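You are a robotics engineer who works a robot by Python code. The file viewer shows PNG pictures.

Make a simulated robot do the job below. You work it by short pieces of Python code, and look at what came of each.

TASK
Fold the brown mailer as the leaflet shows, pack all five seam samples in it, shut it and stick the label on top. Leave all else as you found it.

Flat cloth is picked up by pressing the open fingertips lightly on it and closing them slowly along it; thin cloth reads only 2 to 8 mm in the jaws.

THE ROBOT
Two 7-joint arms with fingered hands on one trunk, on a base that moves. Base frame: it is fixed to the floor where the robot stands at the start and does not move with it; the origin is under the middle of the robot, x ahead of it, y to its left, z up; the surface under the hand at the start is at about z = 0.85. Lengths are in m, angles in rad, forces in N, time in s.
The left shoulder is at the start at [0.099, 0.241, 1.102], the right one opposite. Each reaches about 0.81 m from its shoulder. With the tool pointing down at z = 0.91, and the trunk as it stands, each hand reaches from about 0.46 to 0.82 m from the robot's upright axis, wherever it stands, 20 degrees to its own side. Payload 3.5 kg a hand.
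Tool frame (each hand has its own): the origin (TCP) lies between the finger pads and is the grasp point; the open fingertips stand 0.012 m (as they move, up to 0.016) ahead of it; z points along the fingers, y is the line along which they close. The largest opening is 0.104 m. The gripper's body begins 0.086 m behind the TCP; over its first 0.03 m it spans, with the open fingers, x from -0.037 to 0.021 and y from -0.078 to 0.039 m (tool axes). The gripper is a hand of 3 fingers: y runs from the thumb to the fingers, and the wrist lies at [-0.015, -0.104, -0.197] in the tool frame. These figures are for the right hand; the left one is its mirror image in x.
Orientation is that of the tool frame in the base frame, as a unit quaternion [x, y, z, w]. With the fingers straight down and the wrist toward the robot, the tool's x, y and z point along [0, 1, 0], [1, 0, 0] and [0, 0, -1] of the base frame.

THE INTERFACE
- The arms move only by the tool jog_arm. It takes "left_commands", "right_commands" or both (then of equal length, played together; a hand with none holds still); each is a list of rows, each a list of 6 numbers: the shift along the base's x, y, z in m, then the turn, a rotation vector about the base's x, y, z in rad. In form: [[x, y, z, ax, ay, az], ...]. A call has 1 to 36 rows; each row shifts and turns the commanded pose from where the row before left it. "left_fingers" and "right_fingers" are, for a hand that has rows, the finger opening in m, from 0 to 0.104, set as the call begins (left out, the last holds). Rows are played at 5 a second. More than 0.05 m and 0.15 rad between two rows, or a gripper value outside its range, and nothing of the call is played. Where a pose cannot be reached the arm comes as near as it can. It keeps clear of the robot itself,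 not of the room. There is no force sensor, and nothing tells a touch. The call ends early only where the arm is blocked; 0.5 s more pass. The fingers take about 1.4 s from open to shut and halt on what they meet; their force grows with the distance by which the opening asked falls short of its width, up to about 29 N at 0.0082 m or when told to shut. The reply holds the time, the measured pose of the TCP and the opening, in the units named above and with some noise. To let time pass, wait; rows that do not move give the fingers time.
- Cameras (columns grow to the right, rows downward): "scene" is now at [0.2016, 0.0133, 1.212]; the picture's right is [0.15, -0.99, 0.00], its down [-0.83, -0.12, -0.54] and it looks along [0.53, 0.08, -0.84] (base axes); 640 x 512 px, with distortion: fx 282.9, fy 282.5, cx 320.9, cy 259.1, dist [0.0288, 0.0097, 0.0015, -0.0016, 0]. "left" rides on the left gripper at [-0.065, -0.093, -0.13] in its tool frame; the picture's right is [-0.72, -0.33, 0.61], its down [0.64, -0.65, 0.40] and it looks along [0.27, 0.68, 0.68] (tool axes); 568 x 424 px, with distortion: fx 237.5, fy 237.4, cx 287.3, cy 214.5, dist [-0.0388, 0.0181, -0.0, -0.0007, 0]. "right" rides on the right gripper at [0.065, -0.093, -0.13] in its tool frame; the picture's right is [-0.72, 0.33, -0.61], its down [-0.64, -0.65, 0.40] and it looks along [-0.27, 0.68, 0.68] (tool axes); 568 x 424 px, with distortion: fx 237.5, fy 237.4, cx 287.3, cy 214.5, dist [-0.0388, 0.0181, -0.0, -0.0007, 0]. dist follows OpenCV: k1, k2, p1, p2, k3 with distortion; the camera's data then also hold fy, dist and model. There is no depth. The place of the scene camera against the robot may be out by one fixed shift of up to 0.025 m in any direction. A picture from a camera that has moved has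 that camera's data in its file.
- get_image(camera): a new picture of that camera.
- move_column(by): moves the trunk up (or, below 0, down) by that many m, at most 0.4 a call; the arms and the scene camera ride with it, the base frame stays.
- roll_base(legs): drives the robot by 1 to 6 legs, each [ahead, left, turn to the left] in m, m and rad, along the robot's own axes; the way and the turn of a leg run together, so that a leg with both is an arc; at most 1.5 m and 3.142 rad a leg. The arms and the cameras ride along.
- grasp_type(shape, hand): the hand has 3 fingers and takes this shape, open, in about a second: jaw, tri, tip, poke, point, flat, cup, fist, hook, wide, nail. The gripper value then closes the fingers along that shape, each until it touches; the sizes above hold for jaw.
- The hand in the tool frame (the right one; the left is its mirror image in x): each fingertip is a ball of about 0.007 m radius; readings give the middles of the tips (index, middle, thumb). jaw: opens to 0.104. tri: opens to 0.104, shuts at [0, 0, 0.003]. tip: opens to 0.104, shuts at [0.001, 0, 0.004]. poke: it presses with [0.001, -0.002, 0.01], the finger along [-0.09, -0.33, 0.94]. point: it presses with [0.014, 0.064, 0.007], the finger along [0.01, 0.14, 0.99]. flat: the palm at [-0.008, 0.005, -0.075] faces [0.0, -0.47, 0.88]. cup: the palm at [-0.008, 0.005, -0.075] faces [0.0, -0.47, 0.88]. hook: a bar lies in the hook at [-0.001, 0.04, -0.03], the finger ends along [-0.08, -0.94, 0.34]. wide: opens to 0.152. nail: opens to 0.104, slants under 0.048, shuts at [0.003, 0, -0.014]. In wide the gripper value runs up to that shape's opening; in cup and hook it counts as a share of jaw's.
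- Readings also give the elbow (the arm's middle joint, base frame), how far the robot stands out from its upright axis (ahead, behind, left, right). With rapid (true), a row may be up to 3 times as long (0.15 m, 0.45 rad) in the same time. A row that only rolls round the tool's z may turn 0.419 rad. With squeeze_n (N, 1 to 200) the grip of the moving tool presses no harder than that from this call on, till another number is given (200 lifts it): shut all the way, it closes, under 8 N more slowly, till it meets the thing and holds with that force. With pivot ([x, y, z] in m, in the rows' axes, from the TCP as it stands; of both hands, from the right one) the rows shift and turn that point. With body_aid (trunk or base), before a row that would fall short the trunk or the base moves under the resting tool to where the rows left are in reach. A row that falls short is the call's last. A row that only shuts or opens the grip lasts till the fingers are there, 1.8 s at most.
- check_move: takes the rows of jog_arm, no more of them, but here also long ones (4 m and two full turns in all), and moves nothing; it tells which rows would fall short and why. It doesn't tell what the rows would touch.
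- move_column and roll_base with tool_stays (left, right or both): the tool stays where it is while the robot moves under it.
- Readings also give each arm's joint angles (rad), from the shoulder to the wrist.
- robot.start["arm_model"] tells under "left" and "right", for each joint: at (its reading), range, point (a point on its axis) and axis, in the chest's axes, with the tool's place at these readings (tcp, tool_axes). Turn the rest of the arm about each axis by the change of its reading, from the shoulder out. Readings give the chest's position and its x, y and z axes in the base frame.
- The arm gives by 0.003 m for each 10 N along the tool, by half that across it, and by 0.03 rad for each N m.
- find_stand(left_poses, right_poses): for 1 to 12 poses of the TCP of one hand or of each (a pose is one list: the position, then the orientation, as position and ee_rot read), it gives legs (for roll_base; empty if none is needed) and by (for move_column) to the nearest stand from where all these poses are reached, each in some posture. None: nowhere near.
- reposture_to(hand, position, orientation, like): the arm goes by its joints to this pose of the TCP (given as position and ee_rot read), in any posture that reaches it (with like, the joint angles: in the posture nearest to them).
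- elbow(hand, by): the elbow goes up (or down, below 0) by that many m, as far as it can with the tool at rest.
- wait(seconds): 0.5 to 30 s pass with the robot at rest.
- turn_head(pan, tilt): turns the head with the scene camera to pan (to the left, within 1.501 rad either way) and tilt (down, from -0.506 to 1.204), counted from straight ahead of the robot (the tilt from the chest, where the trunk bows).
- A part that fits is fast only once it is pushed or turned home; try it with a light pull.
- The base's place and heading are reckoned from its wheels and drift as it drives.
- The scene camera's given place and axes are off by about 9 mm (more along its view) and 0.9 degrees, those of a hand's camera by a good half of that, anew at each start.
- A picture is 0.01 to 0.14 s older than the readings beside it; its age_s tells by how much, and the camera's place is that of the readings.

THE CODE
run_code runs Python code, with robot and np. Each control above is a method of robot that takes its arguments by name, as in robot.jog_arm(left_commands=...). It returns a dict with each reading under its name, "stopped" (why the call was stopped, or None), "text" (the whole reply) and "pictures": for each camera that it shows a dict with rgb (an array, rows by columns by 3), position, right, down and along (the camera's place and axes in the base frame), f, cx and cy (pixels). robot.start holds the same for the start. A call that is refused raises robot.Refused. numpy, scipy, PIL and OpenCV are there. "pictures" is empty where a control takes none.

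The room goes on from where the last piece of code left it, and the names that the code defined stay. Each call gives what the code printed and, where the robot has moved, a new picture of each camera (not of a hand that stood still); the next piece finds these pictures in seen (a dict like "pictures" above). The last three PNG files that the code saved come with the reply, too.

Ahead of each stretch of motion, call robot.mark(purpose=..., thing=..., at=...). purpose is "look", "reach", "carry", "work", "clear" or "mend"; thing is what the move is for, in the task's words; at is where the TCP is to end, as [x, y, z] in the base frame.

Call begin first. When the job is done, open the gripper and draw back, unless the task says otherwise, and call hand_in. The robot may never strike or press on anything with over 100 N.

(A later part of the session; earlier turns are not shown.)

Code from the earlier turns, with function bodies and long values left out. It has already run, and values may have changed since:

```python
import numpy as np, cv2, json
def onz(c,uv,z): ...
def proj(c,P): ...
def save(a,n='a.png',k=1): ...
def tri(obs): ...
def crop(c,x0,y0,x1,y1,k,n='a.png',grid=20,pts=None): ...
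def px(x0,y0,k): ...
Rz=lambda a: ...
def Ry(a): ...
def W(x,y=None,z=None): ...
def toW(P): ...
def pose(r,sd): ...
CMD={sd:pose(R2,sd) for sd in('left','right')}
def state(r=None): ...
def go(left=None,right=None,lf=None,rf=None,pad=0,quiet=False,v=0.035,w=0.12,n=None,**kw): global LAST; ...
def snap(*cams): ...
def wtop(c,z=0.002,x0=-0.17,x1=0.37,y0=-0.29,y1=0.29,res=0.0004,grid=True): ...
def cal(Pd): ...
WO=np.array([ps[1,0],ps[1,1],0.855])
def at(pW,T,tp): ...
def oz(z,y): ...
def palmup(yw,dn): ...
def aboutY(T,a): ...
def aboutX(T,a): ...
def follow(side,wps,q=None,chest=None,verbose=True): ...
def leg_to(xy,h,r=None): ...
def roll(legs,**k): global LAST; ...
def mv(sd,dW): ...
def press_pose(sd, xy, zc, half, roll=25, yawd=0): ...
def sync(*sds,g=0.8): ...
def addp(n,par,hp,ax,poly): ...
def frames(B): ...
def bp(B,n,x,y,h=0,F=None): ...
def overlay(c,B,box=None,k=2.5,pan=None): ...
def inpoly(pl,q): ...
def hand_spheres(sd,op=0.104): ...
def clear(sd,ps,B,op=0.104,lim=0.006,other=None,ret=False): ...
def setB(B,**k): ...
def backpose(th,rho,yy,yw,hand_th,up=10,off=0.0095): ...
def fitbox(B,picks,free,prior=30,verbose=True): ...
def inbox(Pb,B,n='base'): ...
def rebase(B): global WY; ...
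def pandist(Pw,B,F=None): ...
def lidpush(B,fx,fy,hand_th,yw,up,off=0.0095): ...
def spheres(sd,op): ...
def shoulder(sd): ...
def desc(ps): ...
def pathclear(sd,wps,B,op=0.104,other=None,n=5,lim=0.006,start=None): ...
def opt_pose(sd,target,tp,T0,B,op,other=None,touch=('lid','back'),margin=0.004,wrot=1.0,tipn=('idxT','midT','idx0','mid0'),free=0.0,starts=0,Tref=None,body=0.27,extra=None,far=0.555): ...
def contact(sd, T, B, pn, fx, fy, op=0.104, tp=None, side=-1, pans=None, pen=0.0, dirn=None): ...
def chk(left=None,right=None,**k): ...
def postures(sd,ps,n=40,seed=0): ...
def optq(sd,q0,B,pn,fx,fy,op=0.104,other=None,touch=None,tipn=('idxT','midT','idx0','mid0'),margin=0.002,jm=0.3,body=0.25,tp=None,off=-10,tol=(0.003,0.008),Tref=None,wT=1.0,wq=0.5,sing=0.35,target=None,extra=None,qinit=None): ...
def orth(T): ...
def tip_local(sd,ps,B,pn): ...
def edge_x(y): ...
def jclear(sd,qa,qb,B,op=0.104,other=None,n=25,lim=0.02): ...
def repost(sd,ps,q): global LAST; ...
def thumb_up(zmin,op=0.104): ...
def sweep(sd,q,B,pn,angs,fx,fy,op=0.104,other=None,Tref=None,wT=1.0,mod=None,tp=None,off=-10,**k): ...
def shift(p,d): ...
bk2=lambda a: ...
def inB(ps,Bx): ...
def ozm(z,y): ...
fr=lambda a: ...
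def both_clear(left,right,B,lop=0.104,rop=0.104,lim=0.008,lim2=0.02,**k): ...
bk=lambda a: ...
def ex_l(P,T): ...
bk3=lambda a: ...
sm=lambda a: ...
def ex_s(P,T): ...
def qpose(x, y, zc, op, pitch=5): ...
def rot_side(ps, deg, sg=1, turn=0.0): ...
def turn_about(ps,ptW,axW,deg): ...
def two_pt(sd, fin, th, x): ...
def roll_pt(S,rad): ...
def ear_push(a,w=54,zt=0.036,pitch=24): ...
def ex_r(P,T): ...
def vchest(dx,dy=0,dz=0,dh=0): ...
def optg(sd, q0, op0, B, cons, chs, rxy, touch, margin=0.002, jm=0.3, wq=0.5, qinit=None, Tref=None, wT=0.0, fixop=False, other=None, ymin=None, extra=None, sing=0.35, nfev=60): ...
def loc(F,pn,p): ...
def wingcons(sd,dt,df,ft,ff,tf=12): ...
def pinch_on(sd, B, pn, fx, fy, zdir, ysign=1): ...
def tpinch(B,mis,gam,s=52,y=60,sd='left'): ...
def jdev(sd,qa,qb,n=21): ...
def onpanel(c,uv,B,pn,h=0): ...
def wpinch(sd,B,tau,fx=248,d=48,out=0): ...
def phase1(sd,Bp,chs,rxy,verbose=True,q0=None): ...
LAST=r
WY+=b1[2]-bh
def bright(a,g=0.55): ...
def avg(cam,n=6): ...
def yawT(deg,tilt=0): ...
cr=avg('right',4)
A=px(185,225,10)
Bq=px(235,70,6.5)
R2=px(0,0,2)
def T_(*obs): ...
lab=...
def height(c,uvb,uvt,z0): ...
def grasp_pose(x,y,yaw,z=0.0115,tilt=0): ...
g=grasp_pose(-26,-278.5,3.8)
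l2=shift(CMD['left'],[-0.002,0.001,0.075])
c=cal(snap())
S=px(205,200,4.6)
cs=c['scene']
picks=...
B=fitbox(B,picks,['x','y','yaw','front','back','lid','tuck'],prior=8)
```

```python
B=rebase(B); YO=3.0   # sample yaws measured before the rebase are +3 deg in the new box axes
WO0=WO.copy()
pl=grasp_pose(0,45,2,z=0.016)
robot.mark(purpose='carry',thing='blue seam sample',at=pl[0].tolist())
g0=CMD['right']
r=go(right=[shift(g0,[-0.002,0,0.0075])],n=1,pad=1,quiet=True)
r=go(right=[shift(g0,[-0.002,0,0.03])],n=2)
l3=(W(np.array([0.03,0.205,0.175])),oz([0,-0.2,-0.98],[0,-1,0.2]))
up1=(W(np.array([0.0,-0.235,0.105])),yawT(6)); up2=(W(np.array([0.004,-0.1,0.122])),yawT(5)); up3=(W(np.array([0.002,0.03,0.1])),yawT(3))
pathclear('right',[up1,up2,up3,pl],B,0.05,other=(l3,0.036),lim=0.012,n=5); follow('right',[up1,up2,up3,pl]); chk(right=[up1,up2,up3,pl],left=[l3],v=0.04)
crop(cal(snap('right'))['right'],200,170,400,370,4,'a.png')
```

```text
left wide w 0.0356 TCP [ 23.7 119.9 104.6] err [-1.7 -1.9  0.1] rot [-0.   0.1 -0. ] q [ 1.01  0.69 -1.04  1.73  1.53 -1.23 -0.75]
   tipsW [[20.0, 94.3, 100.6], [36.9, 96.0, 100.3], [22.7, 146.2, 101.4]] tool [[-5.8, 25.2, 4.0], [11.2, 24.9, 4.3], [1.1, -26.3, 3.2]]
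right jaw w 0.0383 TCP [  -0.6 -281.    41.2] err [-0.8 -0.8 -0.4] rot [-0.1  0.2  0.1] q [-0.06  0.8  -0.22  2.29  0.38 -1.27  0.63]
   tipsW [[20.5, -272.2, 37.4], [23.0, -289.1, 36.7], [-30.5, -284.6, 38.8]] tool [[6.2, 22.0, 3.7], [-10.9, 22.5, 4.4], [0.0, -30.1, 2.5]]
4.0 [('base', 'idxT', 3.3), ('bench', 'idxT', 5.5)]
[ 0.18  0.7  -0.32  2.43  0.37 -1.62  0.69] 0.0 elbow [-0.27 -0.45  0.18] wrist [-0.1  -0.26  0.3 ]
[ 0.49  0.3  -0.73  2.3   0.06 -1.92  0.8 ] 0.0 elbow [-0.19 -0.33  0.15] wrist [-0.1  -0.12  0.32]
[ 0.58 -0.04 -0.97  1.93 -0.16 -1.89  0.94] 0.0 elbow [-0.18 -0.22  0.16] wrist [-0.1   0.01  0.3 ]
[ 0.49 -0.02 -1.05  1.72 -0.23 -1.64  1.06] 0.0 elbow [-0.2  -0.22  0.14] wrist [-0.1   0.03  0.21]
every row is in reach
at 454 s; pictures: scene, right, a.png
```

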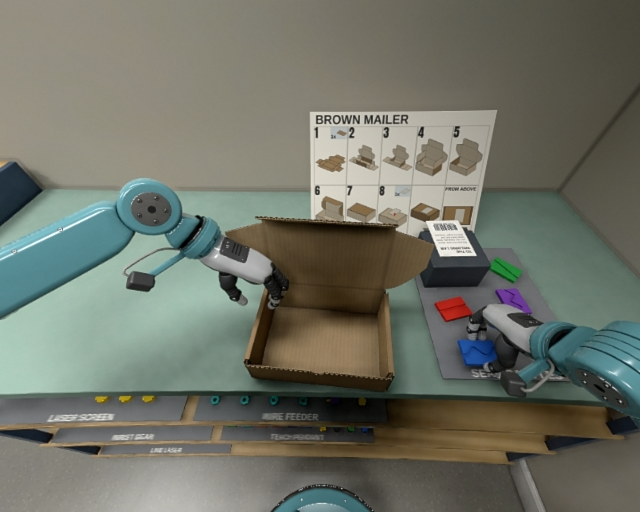

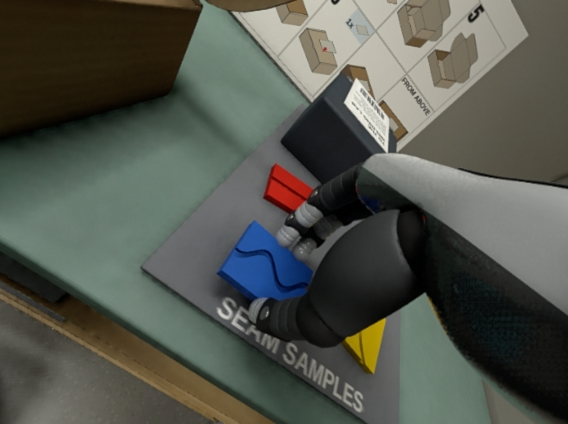

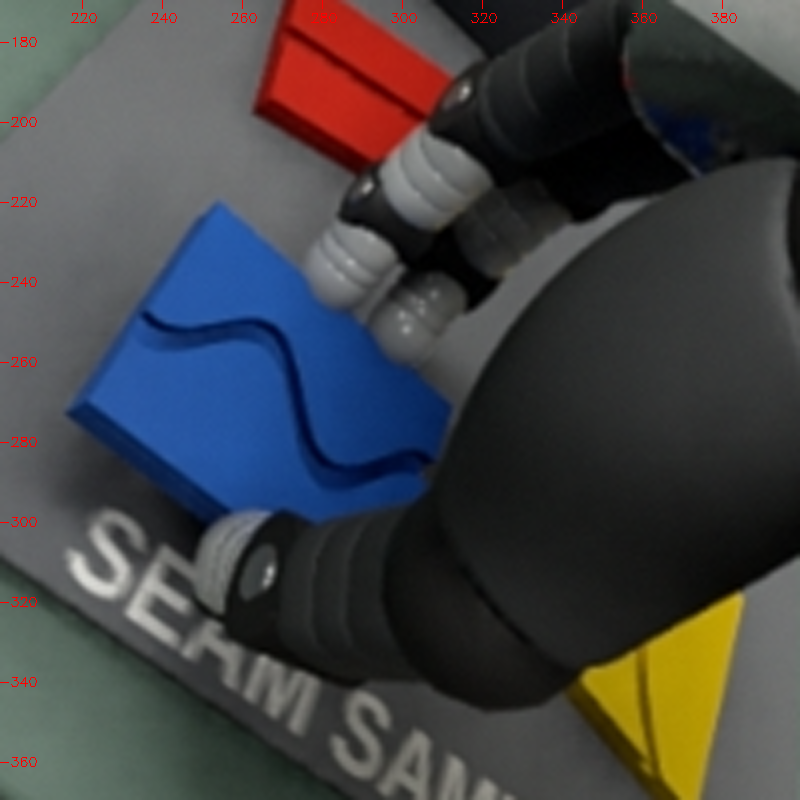

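```python
pl=grasp_pose(2,42,15,z=0.017)
up1=(W(np.array([0.002,-0.225,0.103])),yawT(9,3)); up2=(W(np.array([0.004,-0.1,0.118])),yawT(15,6)); up3=(W(np.array([0.004,0.025,0.09])),yawT(16,4))
pathclear('right',[up1,up2,up3,pl],B,0.05,other=(l3,0.036),lim=0.012,n=5)
robot.mark(purpose='carry',thing='blue seam sample',at=pl[0].tolist())
r=go(right=[up1,up2,up3,shift(pl,[0,0,0.012])],left=[l3],v=0.028,quiet=True)
r=go(right=[pl],n=2)
c=cal(snap()); crop(c['right'],150,130,400,380,4,'a.png')
```

```text
4.0 [('base', 'idxT', 4.3), ('bench', 'idxT', 6.5)]
left wide w 0.0356 TCP [ 28.5 204.1 175.1] err [-1.5 -0.9  0.1] rot [ 0.3 -0.1  0.2] q [ 1.02  0.87 -0.85  1.61  1.92 -1.37 -1.1 ]
   tipsW [[22.8, 178.6, 176.1], [39.8, 178.9, 175.8], [29.6, 229.3, 166.8]] tool [[-5.8, 25.2, 4.0], [11.2, 24.9, 4.3], [1.1, -26.3, 3.2]]
right jaw w 0.0366 TCP [ 1.8 43.6 17. ] err [0.1 0.5 0. ] rot [-0.1  0.   0.5] q [ 0.45  0.03 -0.97  1.78 -0.15 -1.51  0.8 ]
   tipsW [[22.0, 56.1, 13.8], [26.4, 39.1, 12.6], [-27.2, 35.6, 14.5]] tool [[6.6, 22.8, 3.2], [-10.9, 22.5, 4.4], [0.0, -30.1, 2.5]]
at 459 s; pictures: scene, right, left, a.png
```

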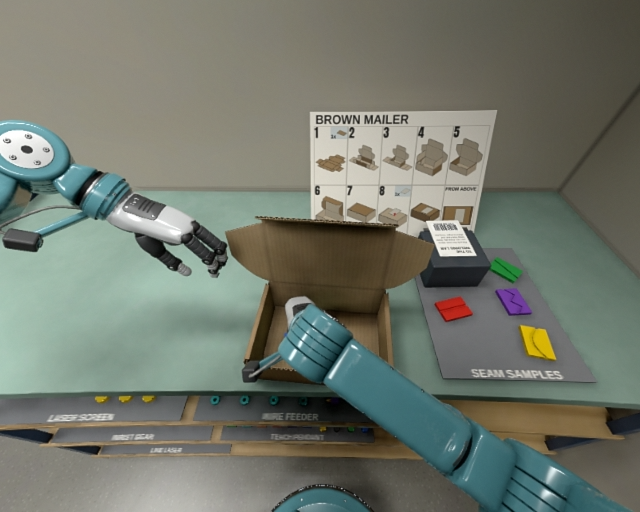

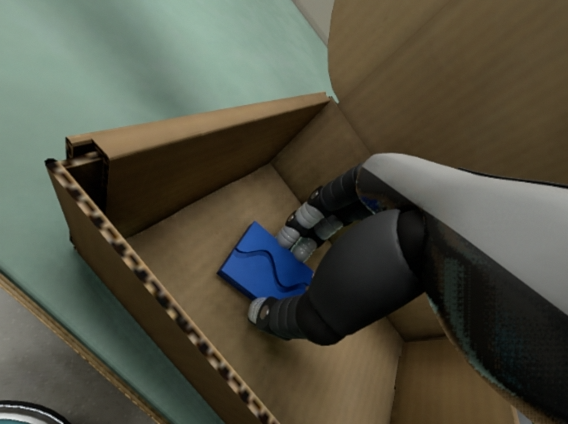

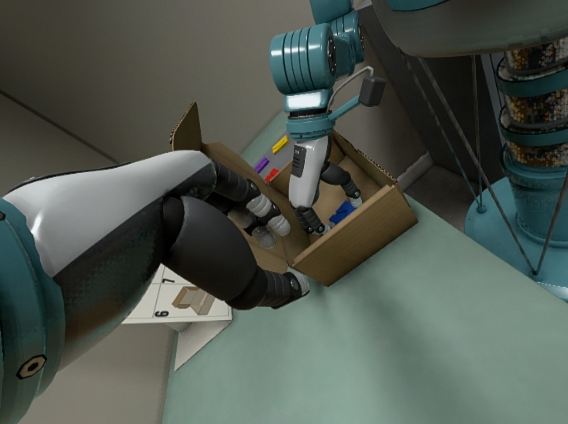

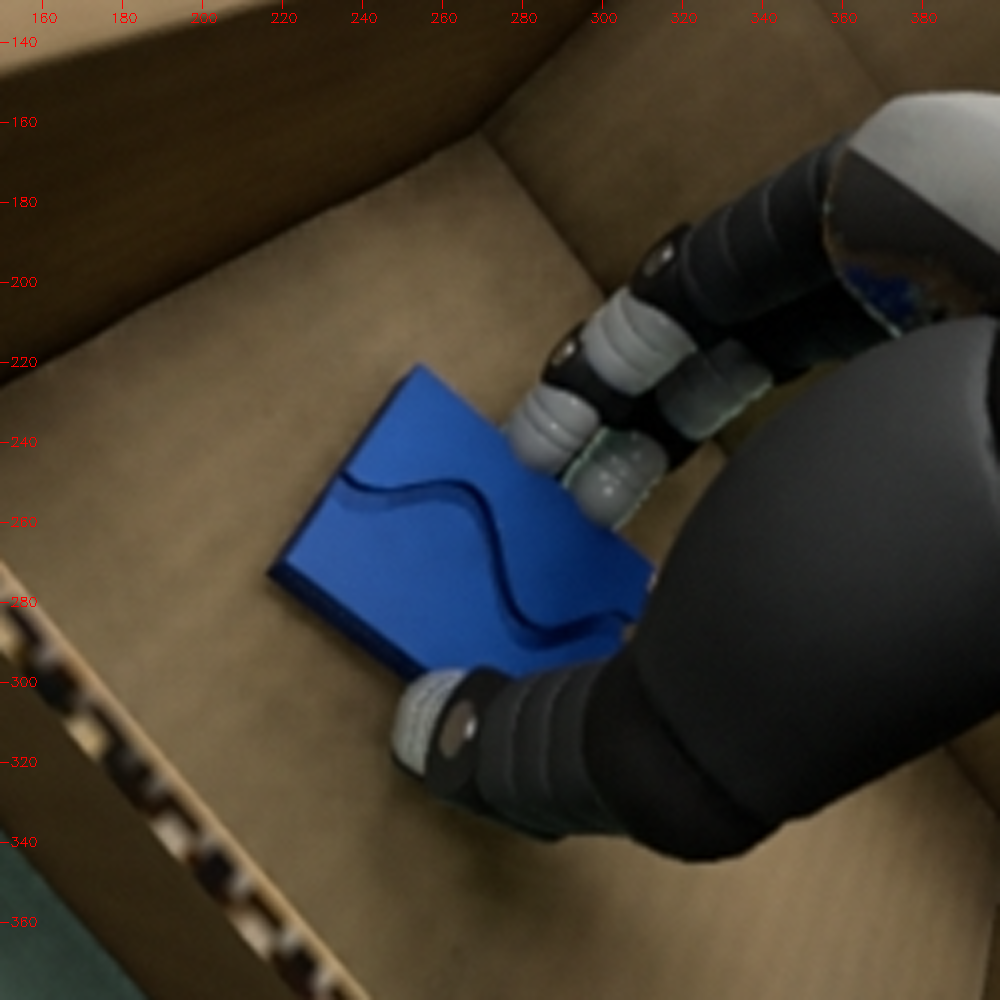

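```python
csamp=avg('scene',8)
tv=wtop(csamp,0.0155,-0.02,0.27,-0.47,-0.19,0.0003); save(tv,'a.png')
for k in lab: pass
```

```text
at 459 s; pictures: a.png
```

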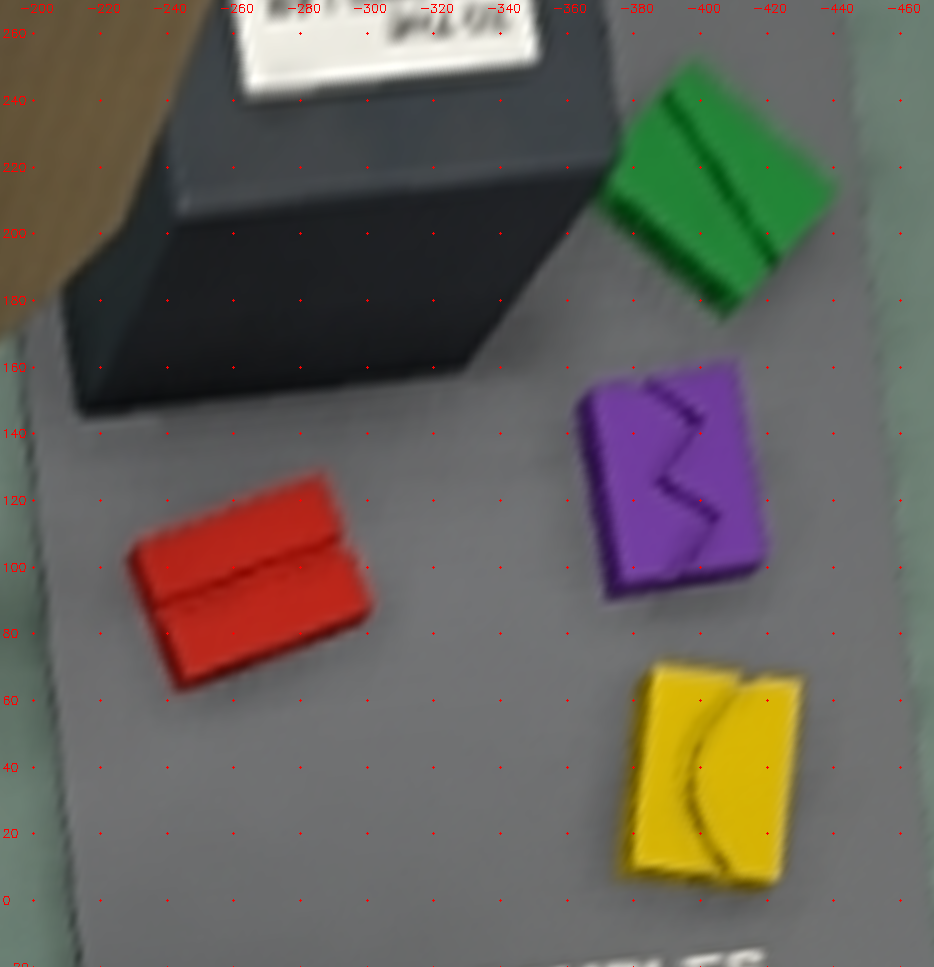

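```python
SM={'yellow':(38.4,-405.3,-6.2,0.061),'green':(216.3,-404.8,-42.3,0.045),'purple':(128.7,-394,9,0.061),'red':(98,-267,111,0.061)}
def w3(x,y,z): return W(np.array([x,y,z])/1000)
def out_path(name,cur):
    x,y,yw,wd=SM[name]; g=grasp_pose(x,y,yw,z=0.019); P=toW(cur[0])*1000; y0=np.degrees(np.arctan2(*(Rz(-WY)@cur[1][:,1])[[1,0]])); ym=lambda u:y0+u*(yw-y0)
    wps=[(w3(P[0],P[1]-2,62),cur[1]),(w3(2,P[1]-18,103),yawT(ym(0.1),4)),(w3(6,-135,118),yawT(ym(0.3),5))]
    if name=='green': wps+=[(w3(50,-300,125),yawT(ym(0.65),3)),(w3(170,-392,105),yawT(ym(0.95)))]
    elif name=='purple': wps+=[(w3(40,-290,105),yawT(ym(0.7),2))]
    elif name=='yellow': wps+=[(w3(25,-310,90),yawT(ym(0.75),2))]
    else: wps+=[(w3(50,-235,100),yawT(ym(0.8),2))]
    return wps+[shift(g,[0,0,0.025])],g
wps,g=out_path('yellow',pl); pathclear('right',wps,B,0.075,other=(l3,0.036),lim=0.008,n=4); follow('right',wps+[g])
r=go(right=[shift(pl,[0,0,-0.0025])],n=1,quiet=True)
robot.mark(purpose='clear',thing='blue seam sample',at=wps[0][0].tolist())
r=go(right=[shift(pl,[0,0,-0.002])],rf=0.06,n=1,pad=1)
```

```text
0.0 [('base', 'idxT', 4.3), ('bench', 'idxT', 6.5)]
[ 0.49 -0.   -0.94  1.88 -0.12 -1.66  0.77] 0.0001 elbow [-0.2  -0.23  0.14] wrist [-0.1  -0.    0.26]
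[ 0.51  0.02 -0.94  2.02 -0.17 -1.76  0.77] 0.0 elbow [-0.2  -0.24  0.14] wrist [-0.11 -0.02  0.29]
[ 0.35  0.42 -0.62  2.4   0.06 -1.75  0.7 ] 0.0 elbow [-0.23 -0.37  0.15] wrist [-0.11 -0.17  0.31]
[ 0.01  0.79 -0.1   2.33  0.42 -1.42  0.67] 0.0 elbow [-0.3  -0.48  0.2 ] wrist [-0.09 -0.32  0.28]
[-0.15  0.86  0.08  2.07  0.54 -1.17  0.56] 0.0 elbow [-0.33 -0.5   0.22] wrist [-0.07 -0.41  0.24]
[-0.15  0.83  0.05  2.01  0.5  -1.1   0.55] 0.0 elbow [-0.33 -0.49  0.21] wrist [-0.07 -0.41  0.22]
left wide w 0.0356 TCP [ 28.6 204.2 175. ] err [-1.4 -0.8  0. ] rot [ 0.3 -0.1  0.2] q [ 1.02  0.87 -0.85  1.61  1.92 -1.37 -1.1 ]
   tipsW [[22.9, 178.6, 176.0], [39.9, 178.9, 175.7], [29.7, 229.3, 166.7]] tool [[-5.8, 25.2, 4.0], [11.2, 24.9, 4.3], [1.1, -26.3, 3.2]]
right jaw w 0.0611 TCP [ 1.9 43.7 15.1] err [0.2 0.5 0.1] rot [-0.1  0.   0.5] q [ 0.44  0.03 -0.97  1.78 -0.15 -1.51  0.8 ]
   tipsW [[36.1, 59.2, 10.8], [39.9, 41.7, 10.9], [-35.2, 32.5, 12.0]] tool [[5.8, 37.1, 4.2], [-12.0, 36.1, 4.2], [-0.9, -38.7, 3.1]]
at 461 s; pictures: scene, right
```

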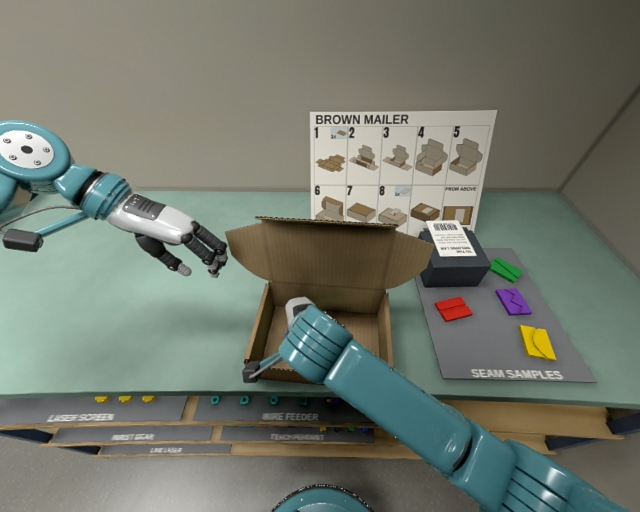

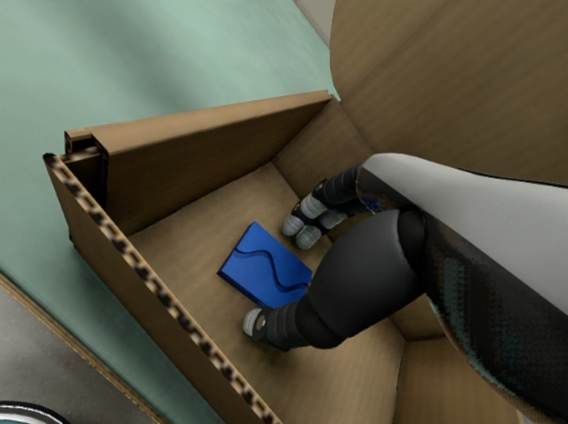

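```python
robot.mark(purpose='reach',thing='yellow seam sample',at=g[0].tolist())
r=go(right=wps+[g],rf=0.075,v=0.036)
c=cal(snap('right')); crop(c['right'],170,150,400,380,4,'a.png')
```

```text
left wide w 0.0356 TCP [ 28.6 204.2 174.9] err [-1.4 -0.8 -0.1] rot [ 0.3 -0.1  0.2] q [ 1.02  0.87 -0.85  1.61  1.92 -1.37 -1.1 ]
   tipsW [[22.9, 178.7, 175.9], [39.9, 179.0, 175.6], [29.6, 229.4, 166.6]] tool [[-5.8, 25.2, 4.0], [11.2, 24.9, 4.3], [1.1, -26.3, 3.2]]
right jaw w 0.0761 TCP [  39.3 -405.3   19.2] err [ 0.8 -1.2  0.2] rot [-0.3 -0.2  0.4] q [-0.15  0.83  0.05  2.01  0.5  -1.09  0.54]
   tipsW [[83.4, -404.0, 15.3], [82.4, -420.9, 15.2], [-5.6, -401.3, 16.1]] tool [[5.8, 43.7, 4.1], [-11.1, 44.4, 4.2], [-0.5, -45.1, 2.9]]
at 465 s; pictures: scene, right, a.png
```

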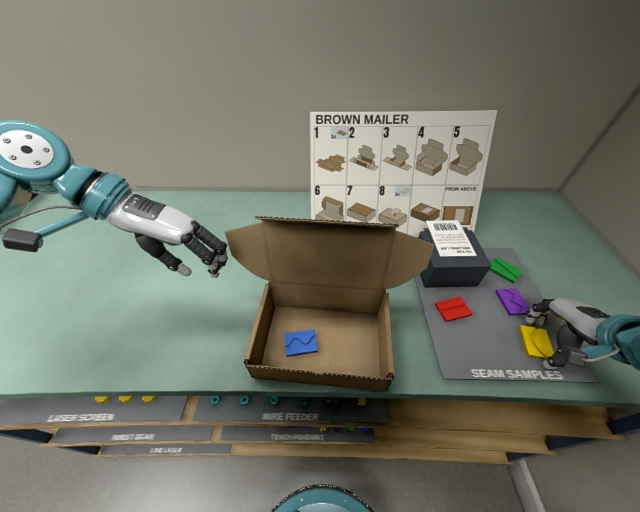

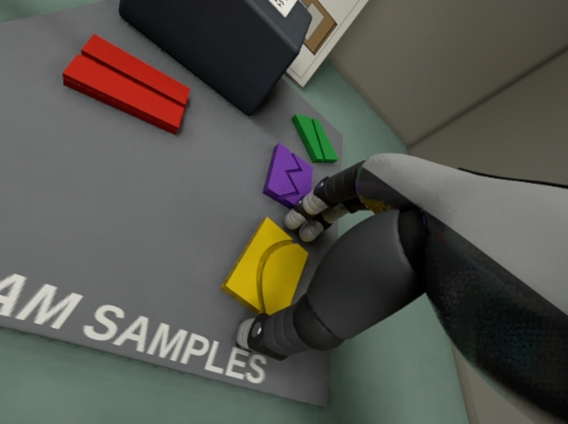

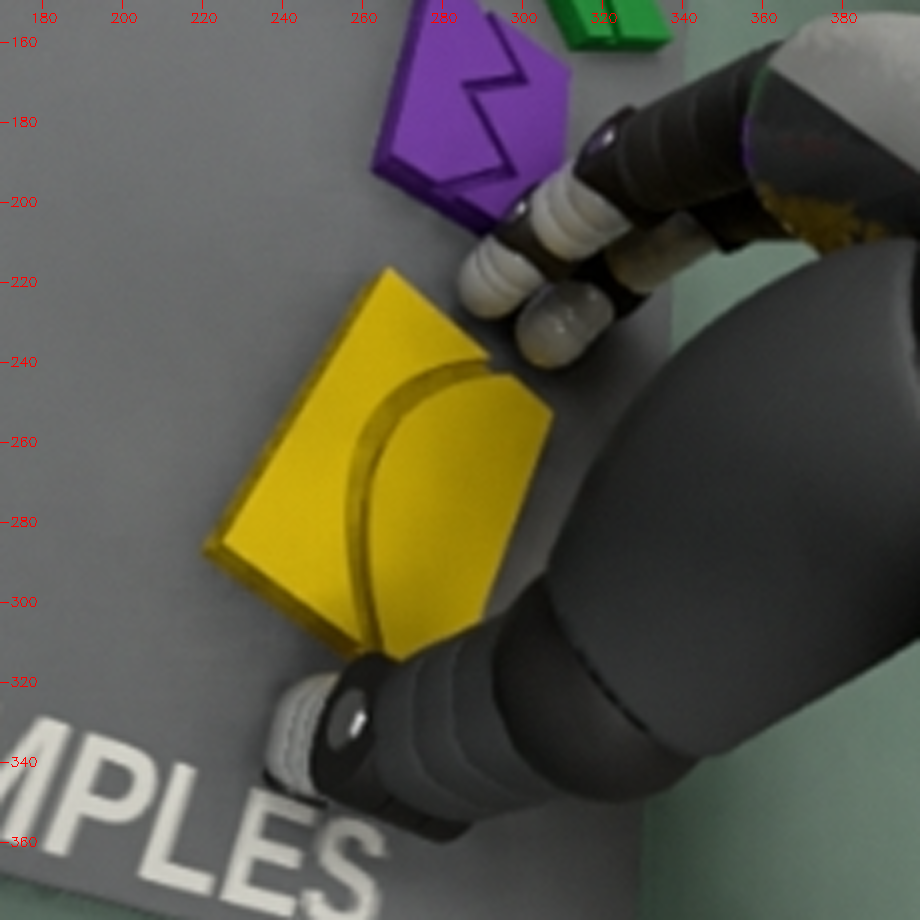

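```python
A=px(170,150,4); cr=c['right']
def inv_tv(col,row): return proj(csamp,W(np.array([0.27-0.0003*row,-0.19-0.0003*col,0.0155])))[0]
for a,b in (((389,266),(654,662)),((553,413),(804,679)),((223,543),(631,866)),((392,155),(621,582)),((571,71),(738,359))): print(T_((cr,A(*a)),(csamp,inv_tv(*b))))
for z in (0.010,0.013,0.016):
    q=[toW(onz(cr,A(*a),0.851+z))[0,:2]*1000 for a in ((389,266),(553,413),(223,543))]; print(z,np.round(q,1).tolist(),np.linalg.norm(q[0]-q[1]).round(1),np.linalg.norm(q[0]-q[2]).round(1))
print(height(cr,A(203,549),A(223,543),0.006))
```

```text
(array([  70.7, -385.5,   15.5]), [[0.9, -0.4], [-0.2, 0.3]])
(array([  66.9, -431.5,   13.4]), [[1.4, 0.0], [-0.6, 0.2]])
(array([   8.7, -377.4,   18.2]), [[0.1, -0.2], [0.0, 0.1]])
(array([  96.3, -377.3,   13.5]), [[0.5, -0.1], [-0.1, 0.1]])
(array([ 162.8, -411.4,   14.2]), [[0.8, 0.0], [-0.4, 0.2]])
0.01 [[74.6, -387.1], [68.9, -432.6], [11.9, -380.2]] 45.9 63.1
0.013 [[72.0, -385.9], [66.4, -430.5], [10.7, -379.2]] 44.9 61.7
0.016 [[69.4, -384.8], [63.9, -428.3], [9.5, -378.2]] 43.8 60.3
(array([  11.2, -379. ,    6. ]), np.float64(6.25), np.float64(0.78))
at 465 s; pictures: none, as the robot has not moved
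```

```python
g=shift(g,[-0.001,0,-0.002])
r=go(right=[g],rf=0.046,n=1,pad=3,squeeze_n=12)
pl=grasp_pose(3,-64,6,z=0.0145)
robot.mark(purpose='carry',thing='yellow seam sample',at=pl[0].tolist())
r=go(right=[shift(g,[0,0.002,0.025])],n=3)
crop(cal(snap('right'))['right'],170,150,400,380,4,'a.png')
def in_path(name,g,pl):
    P=toW(pl[0])*1000; yw=SM[name][2]; y1=np.degrees(np.arctan2(*(Rz(-WY)@pl[1][:,1])[[1,0]])); ym=lambda u:yw+u*(y1-yw)
    if name=='green': wps=[(w3(190,-398,100),yawT(ym(0.05))),(w3(60,-305,125),yawT(ym(0.4),3))]
    elif name=='purple': wps=[(w3(45,-290,105),yawT(ym(0.3),2))]
    elif name=='yellow': wps=[(w3(22,-290,92),yawT(ym(0.3),2))]
    else: wps=[(w3(55,-235,98),yawT(ym(0.3),2))]
    return wps+[(w3(6,-150,117),yawT(ym(0.8),4)),(w3(P[0]+1,P[1]-10,100),yawT(ym(1),3)),(w3(P[0],P[1],55),pl[1]),pl]
wps=in_path('yellow',g,pl); pathclear('right',wps,B,0.075,other=(l3,0.036),lim=0.012,n=4); follow('right',wps)
```

```text
left wide w 0.0356 TCP [ 28.4 204.3 175. ] err [-1.6 -0.7  0. ] rot [ 0.3 -0.1  0.2] q [ 1.02  0.87 -0.85  1.61  1.92 -1.37 -1.1 ]
   tipsW [[22.7, 178.8, 176.0], [39.7, 179.1, 175.7], [29.5, 229.5, 166.7]] tool [[-5.8, 25.2, 4.0], [11.2, 24.9, 4.3], [1.1, -26.3, 3.2]]
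right jaw w 0.0539 TCP [  38.3 -404.9   19.7] err [ 0.8 -0.8  2.7] rot [-0.3 -0.2  0.4] q [-0.16  0.83  0.05  2.01  0.5  -1.09  0.54]
   tipsW [[70.1, -402.4, 15.6], [68.8, -418.5, 15.4], [0.8, -400.8, 16.9]] tool [[5.7, 31.4, 4.2], [-10.4, 31.7, 4.5], [0.3, -37.7, 2.6]]
left wide w 0.0356 TCP [ 28.5 204.2 175.1] err [-1.5 -0.8  0.1] rot [ 0.3 -0.1  0.2] q [ 1.02  0.87 -0.85  1.61  1.92 -1.37 -1.1 ]
   tipsW [[22.8, 178.7, 176.1], [39.8, 179.0, 175.8], [29.5, 229.4, 166.8]] tool [[-5.8, 25.2, 4.0], [11.2, 24.9, 4.3], [1.1, -26.3, 3.2]]
right jaw w 0.0533 TCP [  37.3 -402.6   41.8] err [-0.2 -0.5 -0.2] rot [-0.4 -0.3  0.4] q [-0.16  0.86  0.08  2.07  0.53 -1.16  0.56]
   tipsW [[69.0, -400.0, 38.2], [67.8, -416.2, 37.5], [-0.1, -398.5, 39.0]] tool [[5.8, 31.2, 3.7], [-10.4, 31.7, 4.5], [0.3, -37.7, 2.6]]
4.8 [('base', 'idxT', 11.9)]
5.0 [('base', 'idxT', 1.8), ('bench', 'idxT', 4.0)]
[ 0.06  0.74 -0.17  2.36  0.34 -1.51  0.71] 0.0 elbow [-0.29 -0.46  0.18] wrist [-0.09 -0.3   0.29]
[ 0.34  0.43 -0.61  2.4   0.04 -1.8   0.75] 0.0 elbow [-0.23 -0.37  0.15] wrist [-0.11 -0.17  0.31]
[ 0.42  0.24 -0.8   2.24 -0.09 -1.81  0.78] 0.0002 elbow [-0.21 -0.31  0.14] wrist [-0.11 -0.1   0.29]
[ 0.37  0.23 -0.82  2.12 -0.1  -1.7   0.81] 0.0001 elbow [-0.23 -0.31  0.13] wrist [-0.1  -0.09  0.25]
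[ 0.32  0.26 -0.84  2.03 -0.13 -1.56  0.85] 0.0001 elbow [-0.24 -0.32  0.13] wrist [-0.1  -0.09  0.21]
at 467 s; pictures: scene, right, a.png
```

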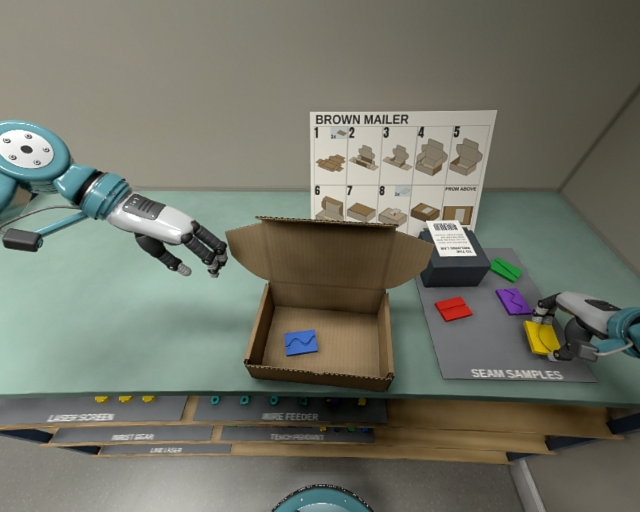

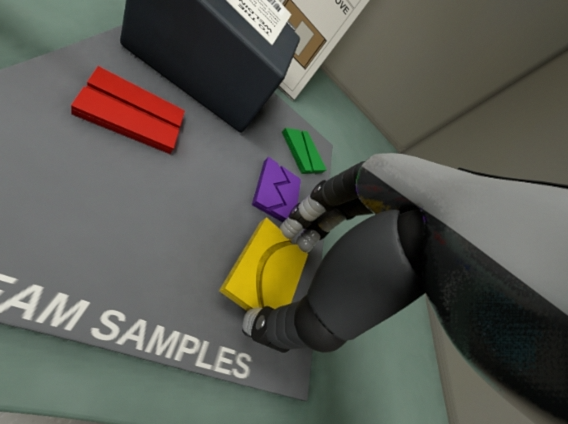

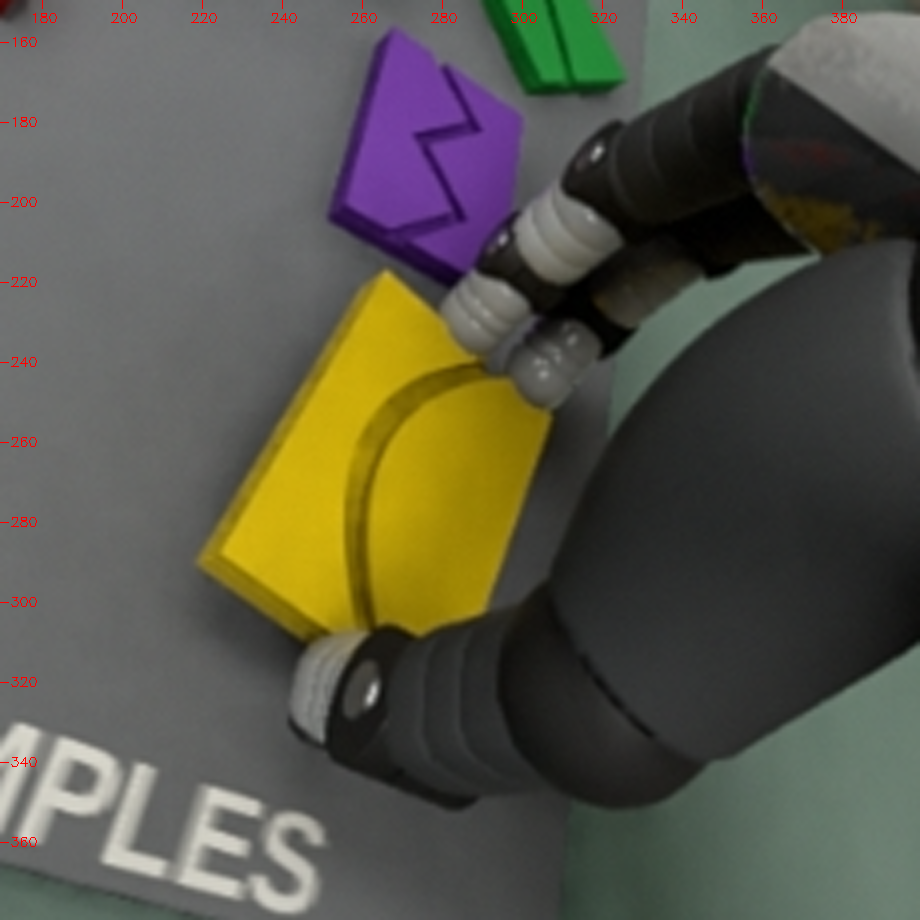

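```python
r=go(right=wps,v=0.028,quiet=True); state()
w=LAST['right_width']; print(w)
robot.mark(purpose='clear',thing='yellow seam sample',at=shift(pl,[0,0,0.05])[0].tolist())
r=go(right=[shift(pl,[0,0,0.0005])],rf=0.072,n=1,pad=1,quiet=True)
wps,g=out_path('green',pl); g=shift(g,[0,0,-0.0015]); pathclear('right',wps,B,0.072,other=(l3,0.036),lim=0.008,n=4); follow('right',wps+[g]); chk(right=wps+[g],v=0.036)
```

```text
left wide w 0.0356 TCP [ 28.5 204.1 175.1] err [-1.5 -0.9  0.1] rot [ 0.3 -0.1  0.2] q [ 1.02  0.87 -0.85  1.61  1.92 -1.37 -1.1 ]
   tipsW [[22.8, 178.6, 176.1], [39.8, 178.9, 175.8], [29.6, 229.3, 166.8]] tool [[-5.8, 25.2, 4.0], [11.2, 24.9, 4.3], [1.1, -26.3, 3.2]]
right jaw w 0.0534 TCP [  2.2 -61.7  12.2] err [-0.7  1.1 -2.3] rot [-0.3 -0.3  0.3] q [ 0.31  0.25 -0.83  2.03 -0.14 -1.56  0.83]
   tipsW [[33.3, -53.6, 8.4], [34.8, -68.6, 7.9], [-35.6, -64.7, 8.5]] tool [[4.7, 31.8, 3.9], [-10.4, 31.7, 4.5], [1.2, -37.9, 3.5]]
0.0534
0.0 [('base', 'idxT', 2.3), ('bench', 'idxT', 4.5)]
[ 0.37  0.22 -0.8   2.14 -0.1  -1.72  0.79] 0.0001 elbow [-0.23 -0.31  0.13] wrist [-0.1  -0.09  0.26]
[ 0.39  0.22 -0.79  2.26 -0.18 -1.85  0.81] 0.0001 elbow [-0.22 -0.3   0.13] wrist [-0.12 -0.1   0.29]
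[ 0.36  0.28 -0.7   2.35 -0.21 -1.94  0.85] 0.0001 elbow [-0.23 -0.33  0.13] wrist [-0.12 -0.13  0.31]
[ 0.28  0.51 -0.21  2.3   0.05 -1.87  0.84] 0.0 elbow [-0.24 -0.4   0.16] wrist [-0.06 -0.26  0.32]
[ 0.58  0.5  -0.15  1.67  0.06 -1.66  0.83] 0.0 elbow [-0.17 -0.39  0.19] wrist [ 0.08 -0.34  0.3 ]
[ 0.68  0.43 -0.21  1.28 -0.01 -1.39  0.87] 0.0 elbow [-0.15 -0.37  0.2 ] wrist [ 0.13 -0.34  0.24]
[ 0.66  0.42 -0.22  1.22 -0.02 -1.32  0.89] 0.0 elbow [-0.15 -0.37  0.19] wrist [ 0.13 -0.34  0.21]
every row is in reach
at 472 s; pictures: scene, right
```

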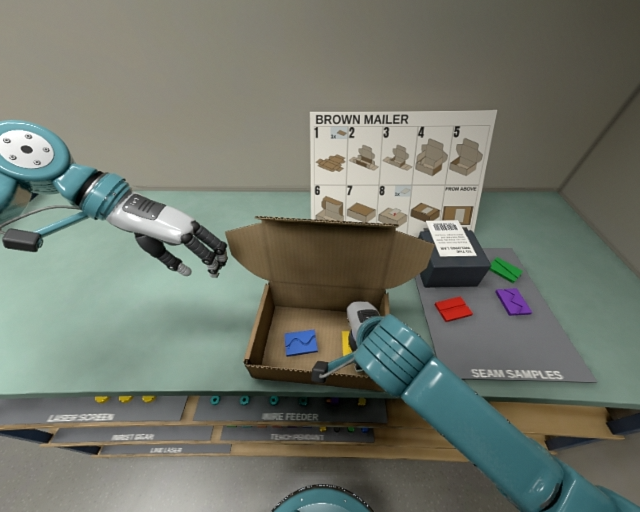

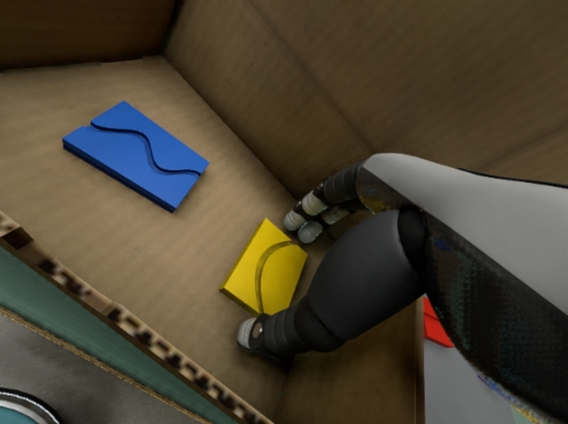

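```python
robot.mark(purpose='reach',thing='green seam sample',at=g[0].tolist())
r=go(right=wps+[g],rf=0.061,v=0.036)
c=cal(snap('right')); crop(c['right'],170,150,400,380,4,'a.png')
```

```text
left wide w 0.0356 TCP [ 28.2 204.4 175.3] err [-1.8 -0.6  0.3] rot [ 0.2 -0.1  0.2] q [ 1.02  0.87 -0.85  1.61  1.92 -1.37 -1.1 ]
   tipsW [[22.4, 178.8, 176.3], [39.4, 179.1, 176.0], [29.2, 229.5, 167.0]] tool [[-5.8, 25.2, 4.0], [11.2, 24.9, 4.3], [1.1, -26.3, 3.2]]
right jaw w 0.0612 TCP [ 218.  -404.5   18.6] err [ 0.9 -0.5  1.1] rot [-0.2 -0.1  0.1] q [ 0.67  0.42 -0.22  1.21 -0.02 -1.31  0.89]
   tipsW [[250.4, -426.4, 14.5], [238.1, -437.5, 14.5], [189.9, -379.1, 15.6]] tool [[5.5, 38.7, 4.2], [-11.0, 37.0, 4.3], [-0.1, -37.9, 2.9]]
at 476 s; pictures: scene, right, a.png
```

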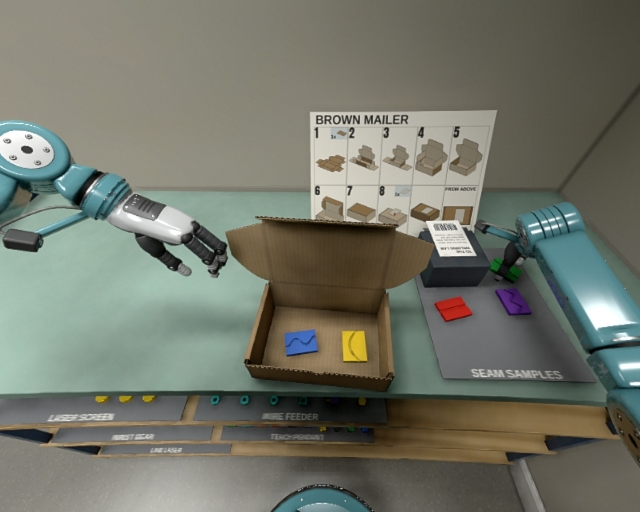

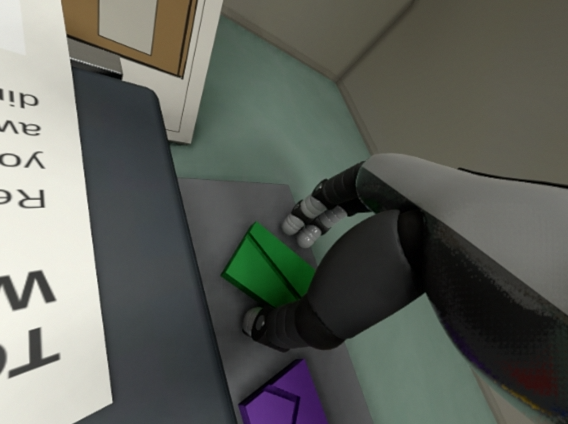

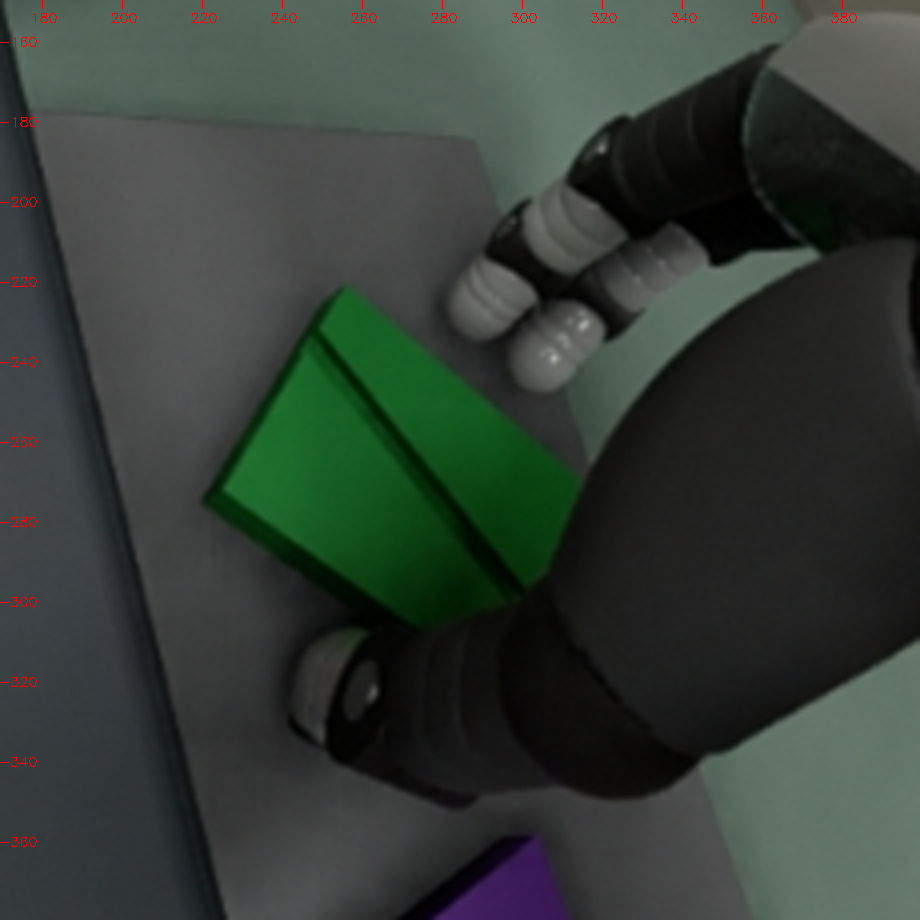

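```python
crlab=avg('right',4)
g=shift(g,[-0.001,0.001,-0.0003])
r=go(right=[g],rf=0.03,n=1,pad=3,squeeze_n=12,quiet=True)
pl=grasp_pose(3,43,13,z=0.0235)
robot.mark(purpose='carry',thing='green seam sample',at=pl[0].tolist())
r=go(right=[shift(g,[-0.002,0,0.025])],n=3)
crop(cal(snap('right'))['right'],170,150,400,380,4,'a.png')
wps=in_path('green',g,pl); pathclear('right',wps,B,0.06,other=(l3,0.036),lim=0.012,n=4); chk(right=wps,v=0.028)
```

```text
left wide w 0.0356 TCP [ 28.5 204.2 175.1] err [-1.5 -0.8  0.1] rot [ 0.3 -0.1  0.2] q [ 1.02  0.87 -0.85  1.61  1.92 -1.37 -1.1 ]
   tipsW [[22.8, 178.7, 176.1], [39.8, 179.0, 175.8], [29.5, 229.4, 166.8]] tool [[-5.8, 25.2, 4.0], [11.2, 24.9, 4.3], [1.1, -26.3, 3.2]]
right jaw w 0.0386 TCP [ 213.1 -404.6   41.1] err [-1.1 -1.7 -1.1] rot [-0.3 -0.1  0.1] q [ 0.66  0.44 -0.21  1.3  -0.   -1.39  0.87]
   tipsW [[235.5, -417.3, 37.5], [223.6, -429.6, 37.9], [191.7, -385.4, 37.6]] tool [[5.7, 25.1, 3.7], [-11.4, 24.6, 3.4], [-0.1, -28.7, 3.3]]
6.0 [('base', 'idxT', 10.8)]
every row is in reach
at 478 s; pictures: scene, right, a.png
```

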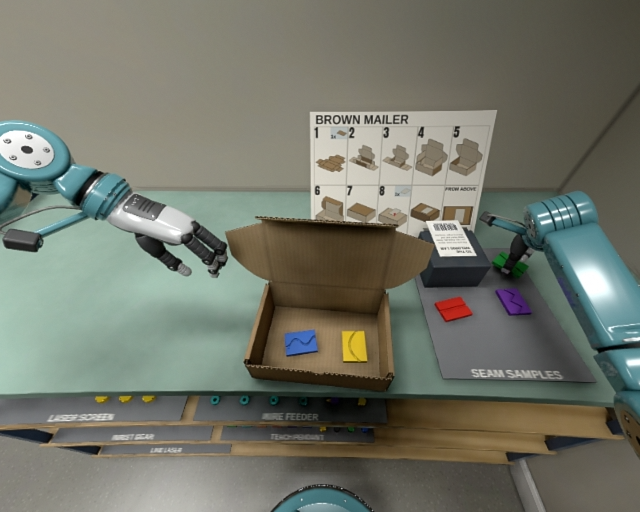

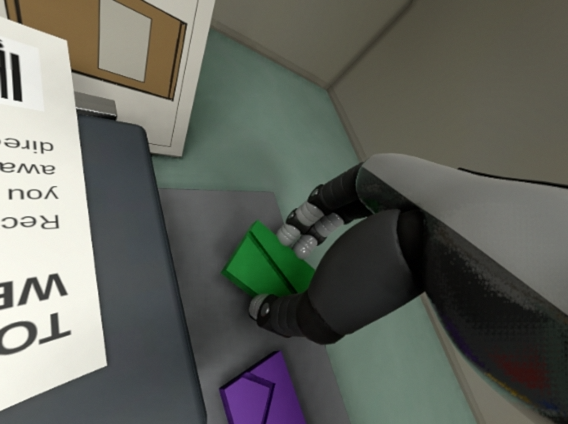

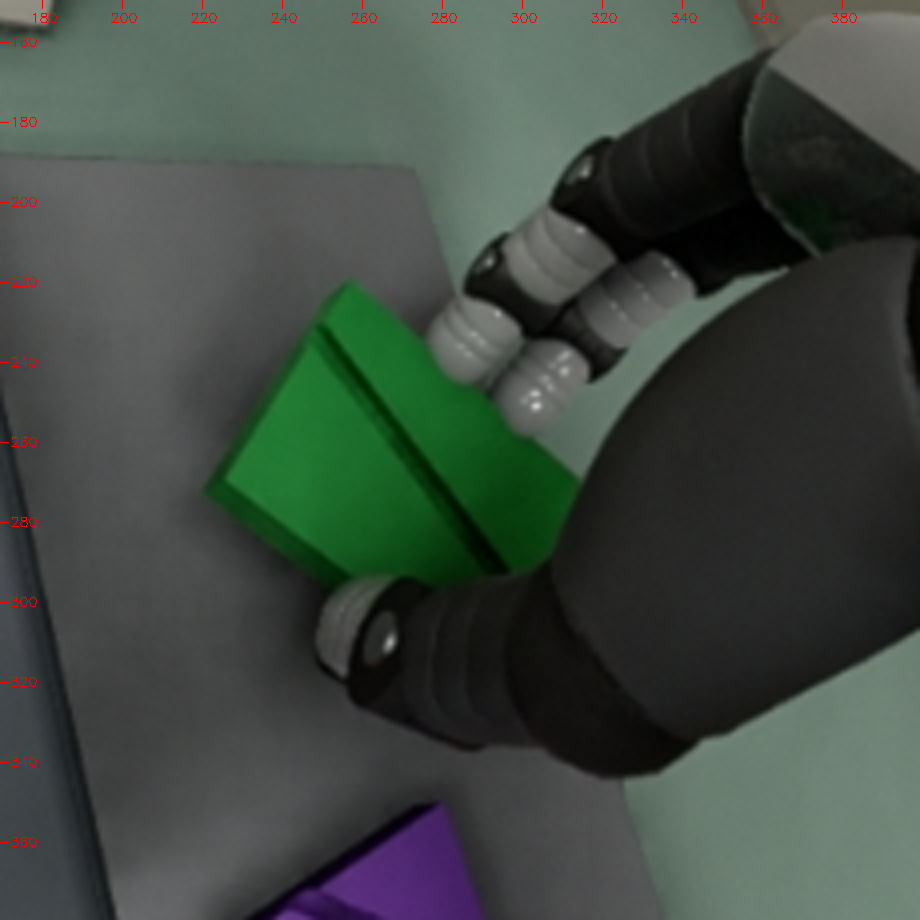

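```python
crlab2=avg('right',4)
r=go(right=wps,v=0.028,quiet=True); print(LAST['right_width'],(toW(pose(LAST,'right')[0])*1000).round(1))
robot.mark(purpose='clear',thing='green seam sample',at=shift(pl,[0,0,0.05])[0].tolist())
r=go(right=[shift(pl,[0,0,0.0005])],rf=0.06,n=1,pad=1,quiet=True)
wps,g=out_path('purple',pl); g=shift(g,[0,0,-0.0015]); pathclear('right',wps,B,0.075,other=(l3,0.036),lim=0.008,n=4); follow('right',wps+[g]); chk(right=wps+[g],v=0.036)
```

```text
0.0381 [ 3.  44.1 23.7]
[ 0.49 -0.02 -0.94  1.87 -0.15 -1.67  0.79] 0.0 elbow [-0.2  -0.23  0.14] wrist [-0.1   0.    0.26]
[ 0.51  0.01 -0.93  2.02 -0.18 -1.76  0.76] 0.0 elbow [-0.2  -0.24  0.14] wrist [-0.11 -0.01  0.29]
[ 0.34  0.44 -0.6   2.4   0.11 -1.72  0.66] 0.0 elbow [-0.23 -0.37  0.15] wrist [-0.11 -0.17  0.31]
[ 0.12  0.81 -0.13  2.28  0.57 -1.39  0.5 ] 0.0 elbow [-0.28 -0.48  0.2 ] wrist [-0.07 -0.32  0.3 ]
[ 0.28  0.82 -0.15  1.69  0.77 -1.09  0.13] 0.0 elbow [-0.25 -0.48  0.21] wrist [ 0.03 -0.42  0.24]
[ 0.27  0.79 -0.17  1.63  0.75 -1.03  0.11] 0.0 elbow [-0.25 -0.47  0.21] wrist [ 0.03 -0.42  0.21]
every row is in reach
at 485 s; pictures: scene, right
```

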